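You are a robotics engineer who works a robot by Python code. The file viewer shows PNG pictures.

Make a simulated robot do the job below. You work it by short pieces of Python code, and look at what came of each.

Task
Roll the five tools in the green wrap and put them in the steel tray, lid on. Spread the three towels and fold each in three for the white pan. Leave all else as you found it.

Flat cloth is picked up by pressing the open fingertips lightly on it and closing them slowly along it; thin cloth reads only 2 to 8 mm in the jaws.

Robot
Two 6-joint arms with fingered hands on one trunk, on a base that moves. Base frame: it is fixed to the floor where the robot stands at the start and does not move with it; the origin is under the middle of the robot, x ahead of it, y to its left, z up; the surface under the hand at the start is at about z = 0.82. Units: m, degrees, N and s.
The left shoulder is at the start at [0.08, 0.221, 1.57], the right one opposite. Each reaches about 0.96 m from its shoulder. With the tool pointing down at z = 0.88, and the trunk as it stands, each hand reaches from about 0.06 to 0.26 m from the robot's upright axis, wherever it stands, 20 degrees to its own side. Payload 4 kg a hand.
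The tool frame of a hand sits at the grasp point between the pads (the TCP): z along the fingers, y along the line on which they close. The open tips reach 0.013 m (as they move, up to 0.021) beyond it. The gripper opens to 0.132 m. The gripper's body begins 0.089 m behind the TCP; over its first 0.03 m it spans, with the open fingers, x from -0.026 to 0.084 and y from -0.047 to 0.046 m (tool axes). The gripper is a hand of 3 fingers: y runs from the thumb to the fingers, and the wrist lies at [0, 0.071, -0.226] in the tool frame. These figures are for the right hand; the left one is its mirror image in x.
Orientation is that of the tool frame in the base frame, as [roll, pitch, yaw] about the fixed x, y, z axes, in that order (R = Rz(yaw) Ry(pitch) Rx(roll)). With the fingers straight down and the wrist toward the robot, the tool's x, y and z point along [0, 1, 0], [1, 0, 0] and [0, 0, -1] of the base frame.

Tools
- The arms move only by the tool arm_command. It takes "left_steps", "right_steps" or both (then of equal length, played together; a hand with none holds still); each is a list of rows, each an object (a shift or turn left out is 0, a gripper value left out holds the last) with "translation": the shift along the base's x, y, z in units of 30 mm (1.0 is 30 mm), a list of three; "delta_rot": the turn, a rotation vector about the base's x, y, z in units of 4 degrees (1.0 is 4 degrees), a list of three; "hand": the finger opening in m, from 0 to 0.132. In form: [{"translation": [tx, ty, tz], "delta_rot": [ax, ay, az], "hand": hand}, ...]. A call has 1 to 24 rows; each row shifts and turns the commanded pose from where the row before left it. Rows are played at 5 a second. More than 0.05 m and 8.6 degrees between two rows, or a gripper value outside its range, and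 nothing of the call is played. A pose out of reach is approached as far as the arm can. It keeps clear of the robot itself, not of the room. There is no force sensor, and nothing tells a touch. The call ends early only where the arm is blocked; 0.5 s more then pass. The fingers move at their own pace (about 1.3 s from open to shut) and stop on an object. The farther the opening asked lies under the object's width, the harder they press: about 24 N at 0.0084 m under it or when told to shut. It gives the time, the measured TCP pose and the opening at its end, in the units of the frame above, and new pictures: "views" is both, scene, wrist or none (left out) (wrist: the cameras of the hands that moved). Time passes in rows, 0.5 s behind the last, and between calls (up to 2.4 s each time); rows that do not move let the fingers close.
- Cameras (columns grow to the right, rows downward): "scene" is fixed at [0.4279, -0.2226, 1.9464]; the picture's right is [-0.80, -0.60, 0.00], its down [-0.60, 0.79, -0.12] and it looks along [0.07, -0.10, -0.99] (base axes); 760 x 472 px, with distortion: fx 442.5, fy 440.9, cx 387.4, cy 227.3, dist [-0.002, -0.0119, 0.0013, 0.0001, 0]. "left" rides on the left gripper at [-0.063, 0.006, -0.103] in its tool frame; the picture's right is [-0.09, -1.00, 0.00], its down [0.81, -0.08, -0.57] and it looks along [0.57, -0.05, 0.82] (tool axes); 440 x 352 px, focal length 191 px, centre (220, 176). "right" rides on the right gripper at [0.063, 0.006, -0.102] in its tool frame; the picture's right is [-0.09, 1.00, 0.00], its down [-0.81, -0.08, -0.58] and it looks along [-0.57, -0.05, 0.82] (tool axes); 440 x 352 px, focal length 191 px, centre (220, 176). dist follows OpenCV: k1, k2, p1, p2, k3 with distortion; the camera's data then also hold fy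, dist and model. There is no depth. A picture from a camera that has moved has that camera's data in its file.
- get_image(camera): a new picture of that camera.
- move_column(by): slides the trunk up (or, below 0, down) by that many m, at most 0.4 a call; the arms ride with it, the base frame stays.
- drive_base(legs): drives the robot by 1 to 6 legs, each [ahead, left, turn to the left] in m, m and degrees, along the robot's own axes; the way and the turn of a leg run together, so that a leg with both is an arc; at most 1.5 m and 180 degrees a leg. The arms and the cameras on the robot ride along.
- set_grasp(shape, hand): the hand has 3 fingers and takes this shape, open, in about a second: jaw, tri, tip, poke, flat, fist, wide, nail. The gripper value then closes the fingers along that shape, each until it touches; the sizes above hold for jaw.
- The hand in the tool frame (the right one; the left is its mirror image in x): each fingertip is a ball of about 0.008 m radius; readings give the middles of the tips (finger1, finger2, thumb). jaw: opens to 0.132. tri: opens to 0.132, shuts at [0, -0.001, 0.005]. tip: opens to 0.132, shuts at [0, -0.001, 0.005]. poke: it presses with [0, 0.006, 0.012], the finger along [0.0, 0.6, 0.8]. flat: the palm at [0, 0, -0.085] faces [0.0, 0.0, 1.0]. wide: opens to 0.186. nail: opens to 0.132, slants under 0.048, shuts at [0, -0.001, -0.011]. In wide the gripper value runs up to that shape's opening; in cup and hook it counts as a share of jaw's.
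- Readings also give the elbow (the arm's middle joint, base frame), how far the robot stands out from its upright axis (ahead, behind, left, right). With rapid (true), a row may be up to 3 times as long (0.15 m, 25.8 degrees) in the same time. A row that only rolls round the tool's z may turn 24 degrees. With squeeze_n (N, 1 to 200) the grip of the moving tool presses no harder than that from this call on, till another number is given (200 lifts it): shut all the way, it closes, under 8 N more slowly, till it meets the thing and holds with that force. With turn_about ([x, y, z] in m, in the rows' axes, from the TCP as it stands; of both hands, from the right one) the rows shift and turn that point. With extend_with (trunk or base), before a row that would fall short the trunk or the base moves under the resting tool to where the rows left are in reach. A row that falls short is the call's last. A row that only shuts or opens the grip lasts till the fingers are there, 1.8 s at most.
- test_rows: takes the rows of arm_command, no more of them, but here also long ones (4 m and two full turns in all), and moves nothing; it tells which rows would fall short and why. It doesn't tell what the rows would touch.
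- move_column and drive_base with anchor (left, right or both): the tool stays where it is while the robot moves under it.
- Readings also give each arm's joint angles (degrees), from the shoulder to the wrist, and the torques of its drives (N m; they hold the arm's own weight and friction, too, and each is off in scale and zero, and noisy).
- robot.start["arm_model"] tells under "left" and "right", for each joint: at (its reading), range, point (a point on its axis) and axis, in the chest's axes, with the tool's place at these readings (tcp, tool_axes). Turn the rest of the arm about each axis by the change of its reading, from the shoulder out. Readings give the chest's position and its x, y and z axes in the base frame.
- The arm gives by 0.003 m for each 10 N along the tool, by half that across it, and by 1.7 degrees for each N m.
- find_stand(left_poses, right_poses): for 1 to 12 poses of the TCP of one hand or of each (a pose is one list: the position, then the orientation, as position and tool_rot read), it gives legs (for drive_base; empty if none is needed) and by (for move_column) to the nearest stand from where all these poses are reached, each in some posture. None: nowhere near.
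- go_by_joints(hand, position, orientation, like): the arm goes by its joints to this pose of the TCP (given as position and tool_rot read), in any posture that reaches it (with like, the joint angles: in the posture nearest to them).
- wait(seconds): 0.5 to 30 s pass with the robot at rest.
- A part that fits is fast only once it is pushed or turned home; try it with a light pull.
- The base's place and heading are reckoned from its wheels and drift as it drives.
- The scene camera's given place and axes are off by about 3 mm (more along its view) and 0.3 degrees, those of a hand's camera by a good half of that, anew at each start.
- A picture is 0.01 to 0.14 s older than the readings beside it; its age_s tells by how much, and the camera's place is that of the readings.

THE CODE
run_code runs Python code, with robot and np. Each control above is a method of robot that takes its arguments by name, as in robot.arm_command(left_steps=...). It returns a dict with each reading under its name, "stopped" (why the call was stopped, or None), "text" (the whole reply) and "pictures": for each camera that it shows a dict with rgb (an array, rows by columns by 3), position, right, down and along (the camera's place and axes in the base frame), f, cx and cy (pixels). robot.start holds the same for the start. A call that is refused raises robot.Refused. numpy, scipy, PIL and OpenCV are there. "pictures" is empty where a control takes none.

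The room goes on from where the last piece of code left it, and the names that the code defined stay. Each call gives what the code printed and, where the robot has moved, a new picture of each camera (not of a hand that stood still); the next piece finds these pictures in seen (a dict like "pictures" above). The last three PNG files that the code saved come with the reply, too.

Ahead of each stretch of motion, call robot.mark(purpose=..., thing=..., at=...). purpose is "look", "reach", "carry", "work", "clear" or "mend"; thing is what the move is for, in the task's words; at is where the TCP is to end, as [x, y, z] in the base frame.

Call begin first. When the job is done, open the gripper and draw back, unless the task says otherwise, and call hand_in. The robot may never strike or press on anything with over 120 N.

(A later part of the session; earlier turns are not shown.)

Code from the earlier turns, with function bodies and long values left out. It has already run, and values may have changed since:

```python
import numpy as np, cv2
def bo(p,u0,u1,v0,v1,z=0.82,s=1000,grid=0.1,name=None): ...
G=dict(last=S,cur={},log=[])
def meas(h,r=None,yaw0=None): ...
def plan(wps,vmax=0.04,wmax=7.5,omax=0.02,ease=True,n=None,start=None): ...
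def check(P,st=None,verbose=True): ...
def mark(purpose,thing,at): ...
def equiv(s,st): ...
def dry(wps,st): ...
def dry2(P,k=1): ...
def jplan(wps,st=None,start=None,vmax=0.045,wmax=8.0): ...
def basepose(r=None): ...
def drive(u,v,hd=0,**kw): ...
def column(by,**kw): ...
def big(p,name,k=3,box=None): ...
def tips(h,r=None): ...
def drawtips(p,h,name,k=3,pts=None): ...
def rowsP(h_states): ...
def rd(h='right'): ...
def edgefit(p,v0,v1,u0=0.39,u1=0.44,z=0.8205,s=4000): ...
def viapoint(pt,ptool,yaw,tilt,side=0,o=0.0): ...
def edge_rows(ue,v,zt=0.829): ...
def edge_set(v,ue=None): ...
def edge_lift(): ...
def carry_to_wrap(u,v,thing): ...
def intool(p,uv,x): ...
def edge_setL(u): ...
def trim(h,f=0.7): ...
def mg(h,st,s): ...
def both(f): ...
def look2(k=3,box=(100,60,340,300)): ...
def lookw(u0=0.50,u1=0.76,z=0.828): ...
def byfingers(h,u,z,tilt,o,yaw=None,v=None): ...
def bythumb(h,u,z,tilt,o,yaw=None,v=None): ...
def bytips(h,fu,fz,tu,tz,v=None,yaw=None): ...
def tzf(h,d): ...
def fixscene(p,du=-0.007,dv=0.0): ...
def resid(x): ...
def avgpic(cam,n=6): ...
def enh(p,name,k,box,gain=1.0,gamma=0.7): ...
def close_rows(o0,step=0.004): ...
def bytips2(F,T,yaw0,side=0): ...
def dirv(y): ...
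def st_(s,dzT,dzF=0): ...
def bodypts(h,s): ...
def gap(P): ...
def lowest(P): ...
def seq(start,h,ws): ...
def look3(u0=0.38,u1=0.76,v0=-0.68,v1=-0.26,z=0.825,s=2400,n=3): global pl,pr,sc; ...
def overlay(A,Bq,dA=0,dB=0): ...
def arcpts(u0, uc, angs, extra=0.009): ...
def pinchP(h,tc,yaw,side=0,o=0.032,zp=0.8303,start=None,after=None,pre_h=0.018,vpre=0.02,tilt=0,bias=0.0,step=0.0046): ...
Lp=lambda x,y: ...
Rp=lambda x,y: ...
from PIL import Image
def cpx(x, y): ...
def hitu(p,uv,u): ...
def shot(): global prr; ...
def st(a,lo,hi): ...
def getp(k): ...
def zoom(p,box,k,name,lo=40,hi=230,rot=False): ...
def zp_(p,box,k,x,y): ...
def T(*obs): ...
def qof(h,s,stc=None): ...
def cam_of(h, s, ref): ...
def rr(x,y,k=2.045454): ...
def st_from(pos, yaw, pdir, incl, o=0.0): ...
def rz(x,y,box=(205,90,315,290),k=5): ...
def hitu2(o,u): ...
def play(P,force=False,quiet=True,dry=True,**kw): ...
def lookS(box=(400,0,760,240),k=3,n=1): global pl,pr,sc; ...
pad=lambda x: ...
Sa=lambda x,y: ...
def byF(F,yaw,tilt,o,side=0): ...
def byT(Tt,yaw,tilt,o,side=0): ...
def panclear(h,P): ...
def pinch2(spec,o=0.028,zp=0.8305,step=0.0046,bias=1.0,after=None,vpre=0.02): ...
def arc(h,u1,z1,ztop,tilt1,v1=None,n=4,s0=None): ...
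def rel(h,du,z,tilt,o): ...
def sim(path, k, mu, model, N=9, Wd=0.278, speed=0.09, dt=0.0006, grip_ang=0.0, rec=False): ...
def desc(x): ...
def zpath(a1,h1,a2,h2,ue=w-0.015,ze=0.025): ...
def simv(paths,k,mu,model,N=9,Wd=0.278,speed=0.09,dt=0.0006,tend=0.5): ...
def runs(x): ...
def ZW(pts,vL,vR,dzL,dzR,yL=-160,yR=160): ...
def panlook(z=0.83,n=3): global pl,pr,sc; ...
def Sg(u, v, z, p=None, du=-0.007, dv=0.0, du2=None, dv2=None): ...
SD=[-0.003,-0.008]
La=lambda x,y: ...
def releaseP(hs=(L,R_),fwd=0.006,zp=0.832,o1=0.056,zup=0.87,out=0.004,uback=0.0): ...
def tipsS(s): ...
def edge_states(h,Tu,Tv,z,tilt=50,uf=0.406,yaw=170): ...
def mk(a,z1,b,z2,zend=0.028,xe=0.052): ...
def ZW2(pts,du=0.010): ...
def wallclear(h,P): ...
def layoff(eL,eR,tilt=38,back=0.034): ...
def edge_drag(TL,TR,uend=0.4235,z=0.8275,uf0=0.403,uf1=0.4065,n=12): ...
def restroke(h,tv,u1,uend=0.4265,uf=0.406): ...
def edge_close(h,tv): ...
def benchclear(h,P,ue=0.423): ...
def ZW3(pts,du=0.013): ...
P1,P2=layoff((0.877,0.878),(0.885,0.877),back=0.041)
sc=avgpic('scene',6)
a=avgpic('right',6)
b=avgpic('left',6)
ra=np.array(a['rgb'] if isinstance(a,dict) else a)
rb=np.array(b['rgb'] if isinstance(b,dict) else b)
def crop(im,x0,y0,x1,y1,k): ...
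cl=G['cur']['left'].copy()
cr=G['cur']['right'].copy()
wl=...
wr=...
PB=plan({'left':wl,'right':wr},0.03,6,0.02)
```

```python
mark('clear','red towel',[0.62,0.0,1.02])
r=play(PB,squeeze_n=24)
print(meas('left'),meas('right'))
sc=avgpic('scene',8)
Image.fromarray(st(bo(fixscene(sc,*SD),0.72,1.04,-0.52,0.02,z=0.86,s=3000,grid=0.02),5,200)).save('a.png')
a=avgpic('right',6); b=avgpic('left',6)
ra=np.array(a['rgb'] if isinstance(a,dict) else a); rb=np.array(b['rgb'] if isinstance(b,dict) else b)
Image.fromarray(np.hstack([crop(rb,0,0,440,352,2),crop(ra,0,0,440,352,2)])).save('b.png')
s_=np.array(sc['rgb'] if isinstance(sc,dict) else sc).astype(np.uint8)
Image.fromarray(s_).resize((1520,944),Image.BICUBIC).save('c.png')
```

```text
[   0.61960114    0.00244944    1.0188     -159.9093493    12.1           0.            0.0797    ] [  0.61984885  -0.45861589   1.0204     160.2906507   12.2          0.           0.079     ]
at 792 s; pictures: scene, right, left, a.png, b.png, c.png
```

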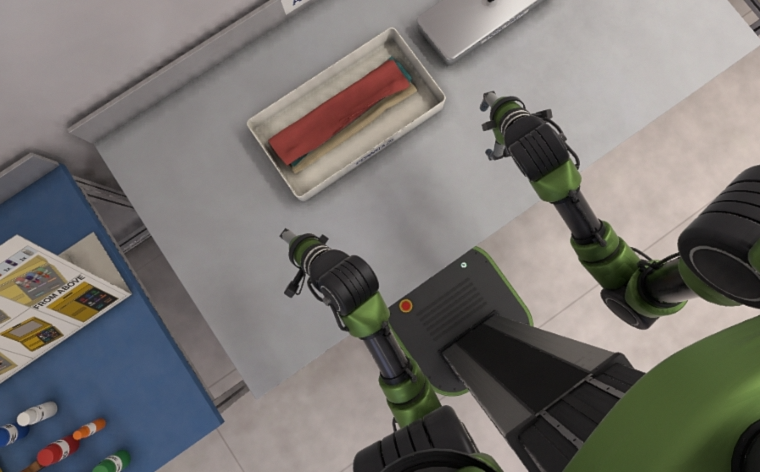

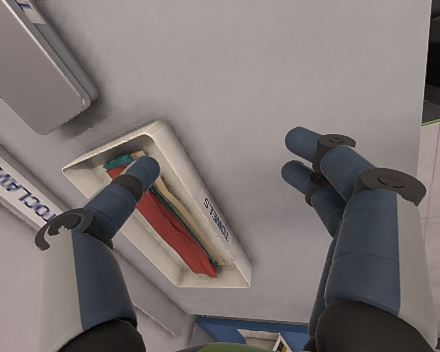

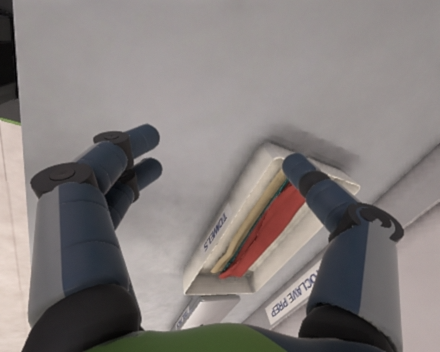

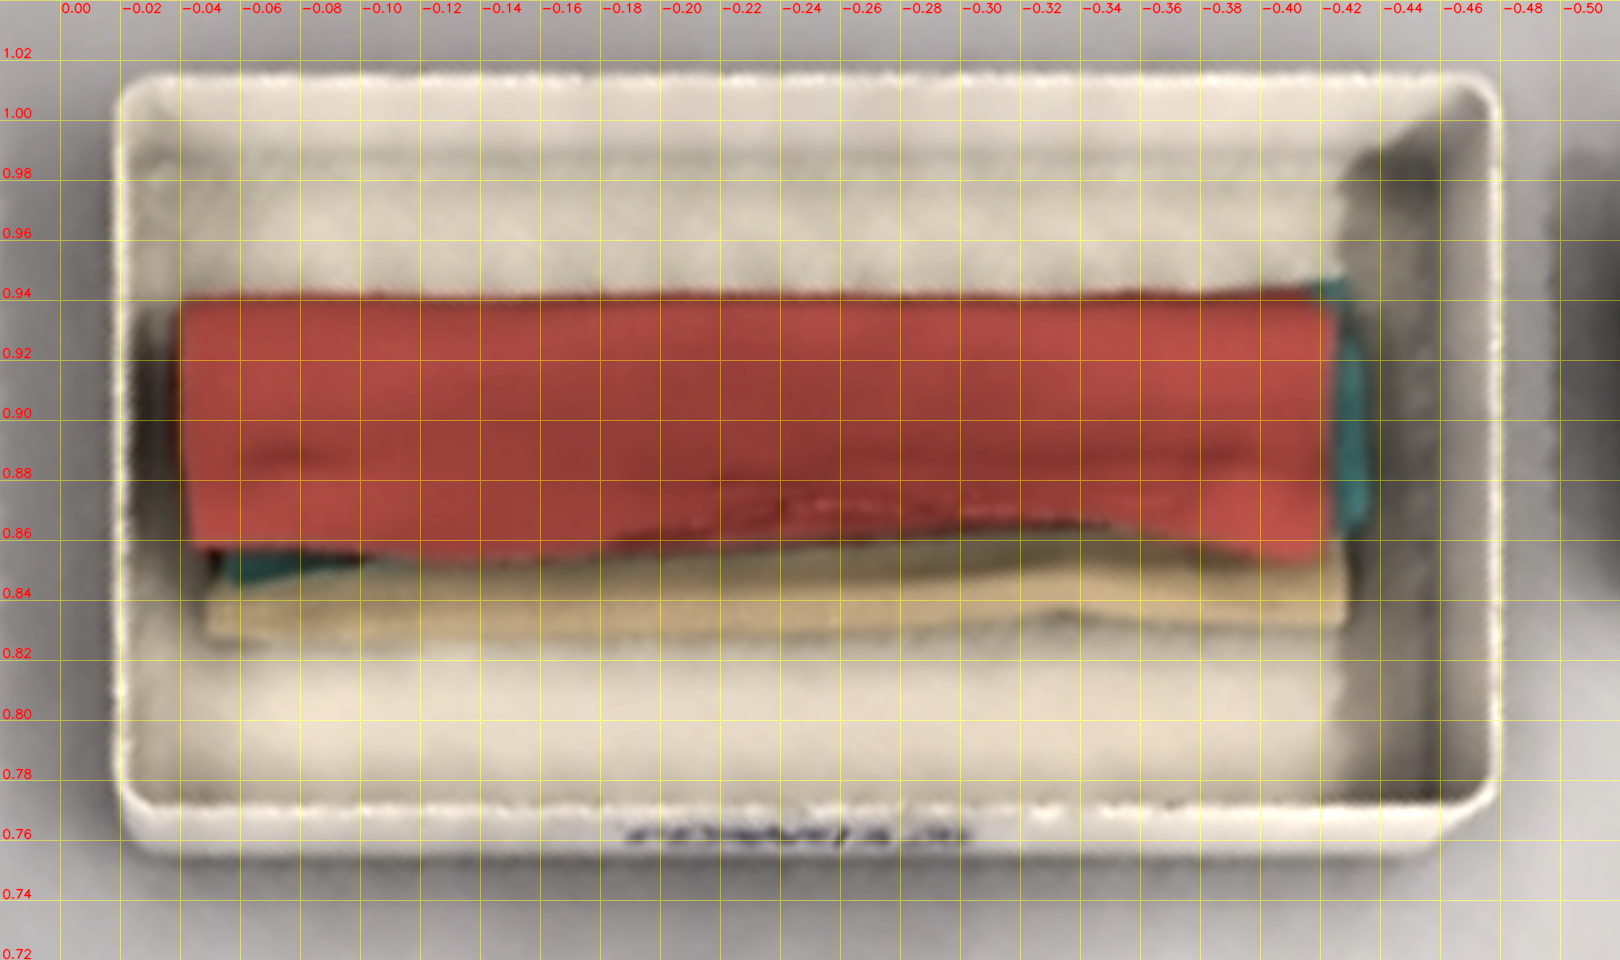

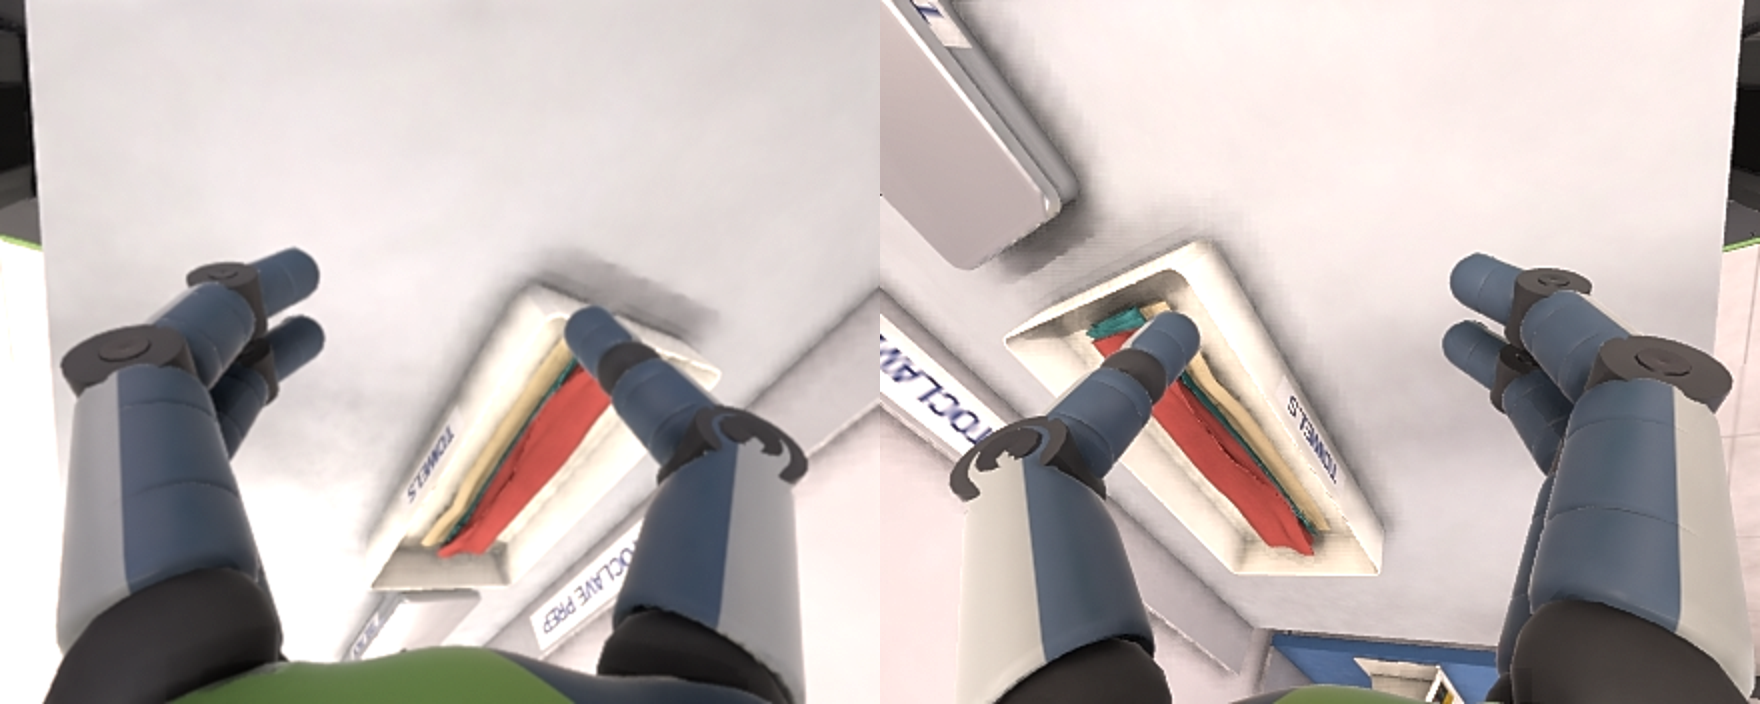

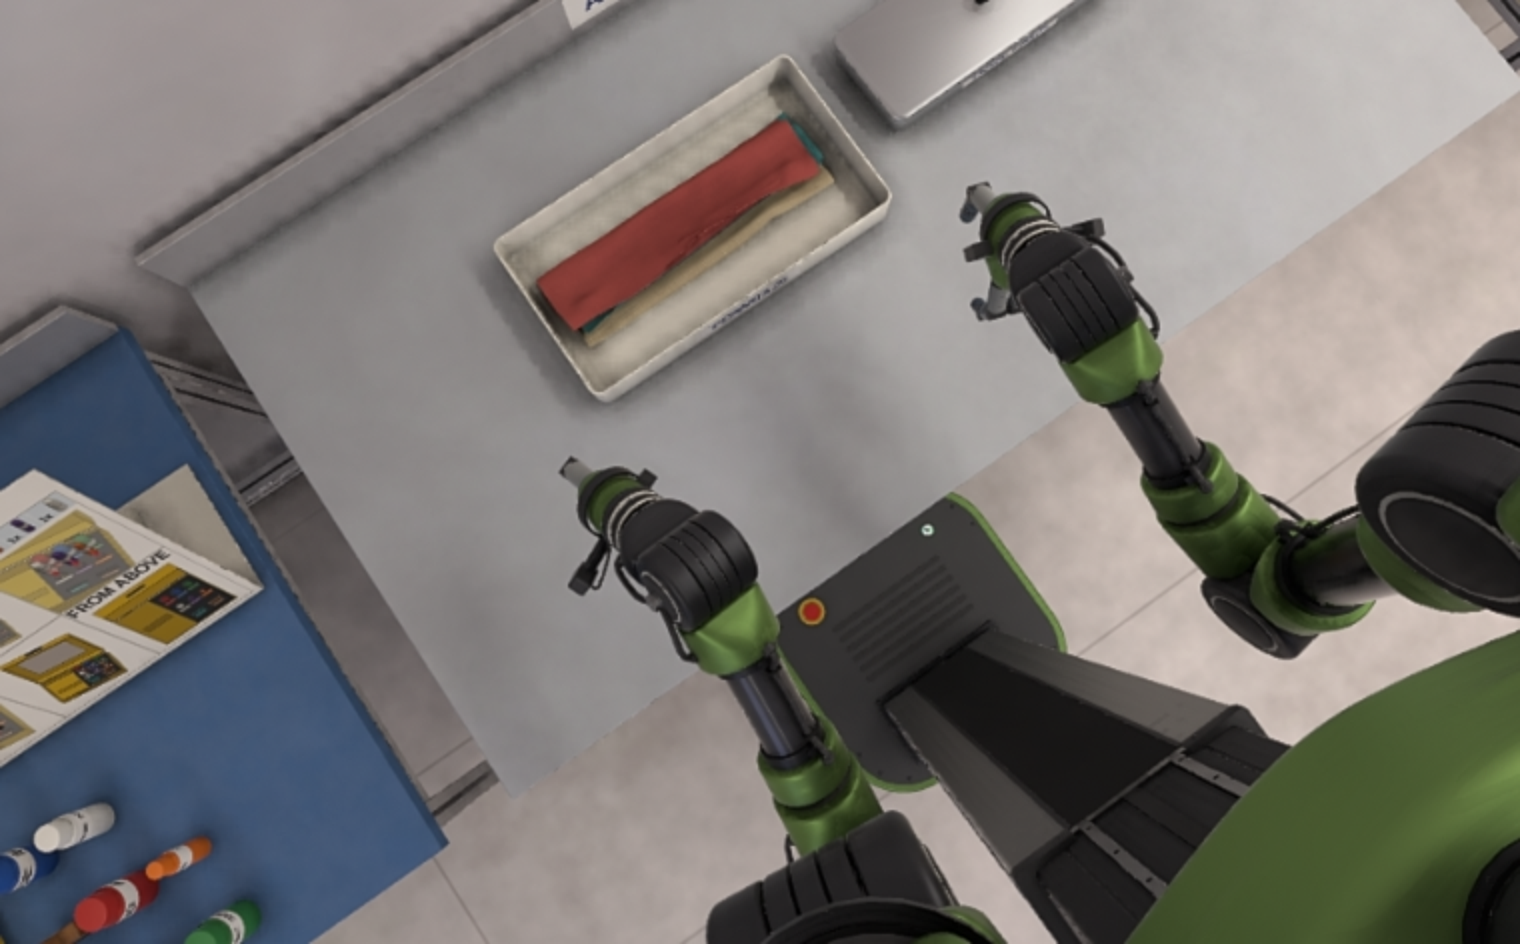

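```python
s0=np.array(robot.start['pictures']['scene']['rgb']).astype(np.uint8) if robot.start.get('pictures') and 'scene' in robot.start['pictures'] else None
print(None if s0 is None else s0.shape)
if s0 is not None:
    bl=((s0.astype(float)+s_.astype(float))/2).astype(np.uint8)
    Image.fromarray(np.vstack([np.hstack([s0,s_]),np.hstack([bl,np.clip(np.abs(s0.astype(int)-s_.astype(int))*3,0,255).astype(np.uint8)])])).save('c.png')
Image.fromarray(crop((ra*0.75).astype(np.uint8),0,0,150,160,6)).save('b.png')
```

```text
(472, 760, 3)
at 792 s; pictures: c.png, b.png
```

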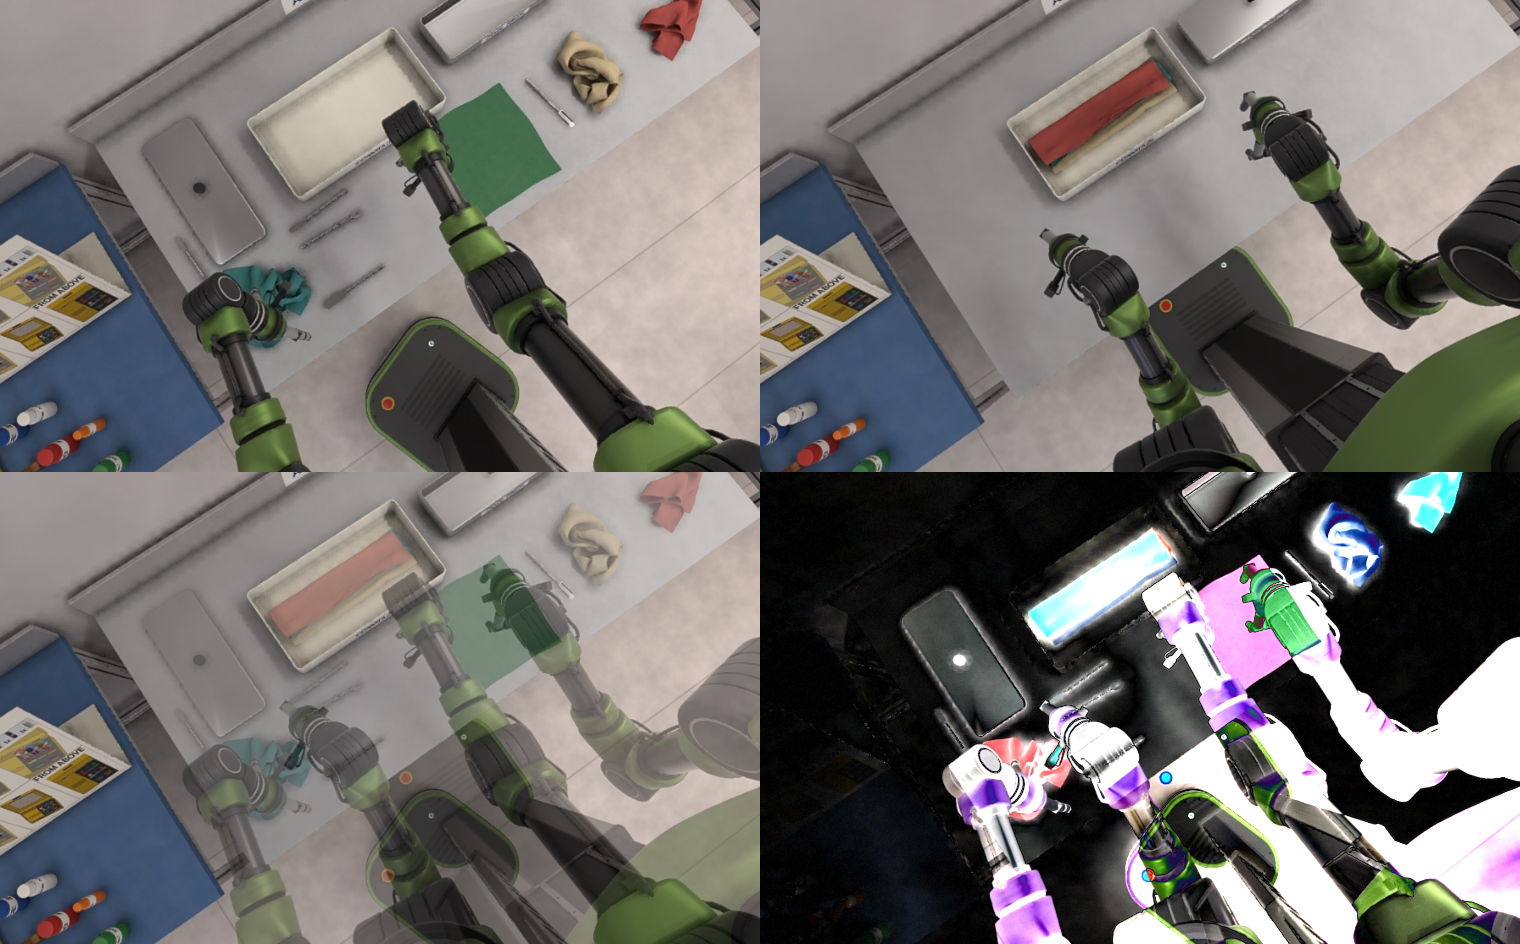

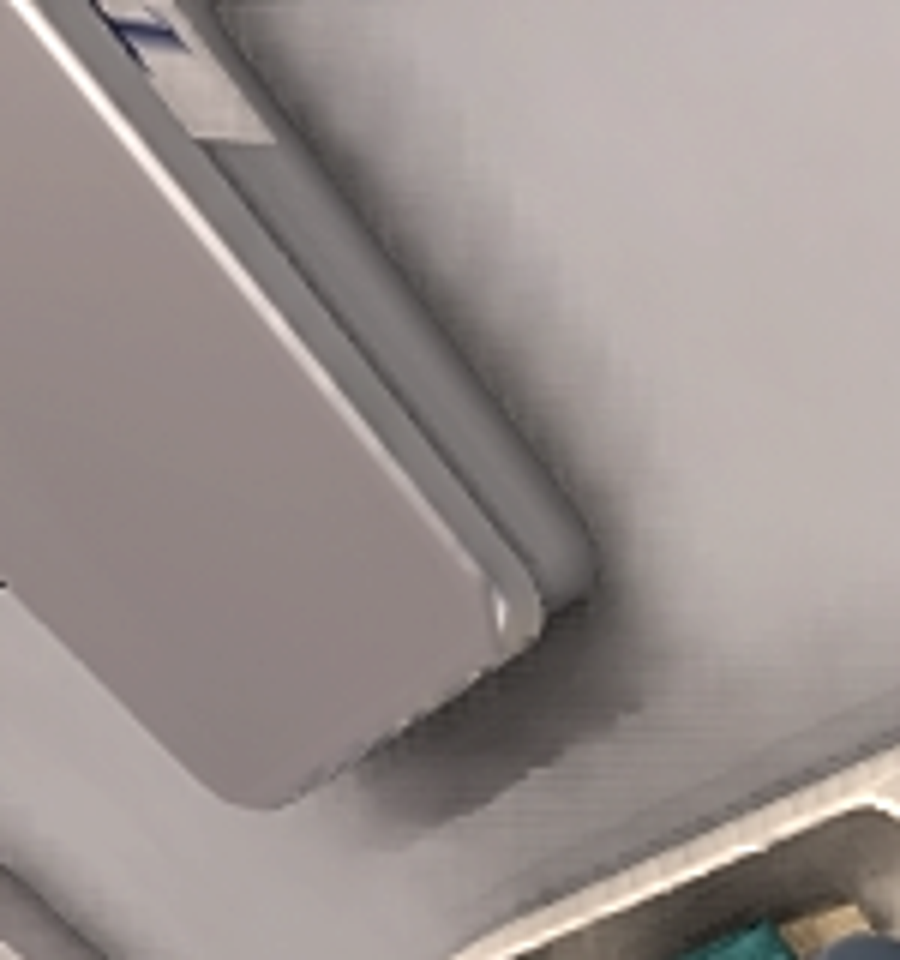

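Request:
hand_in()

```text
Handed in.
```

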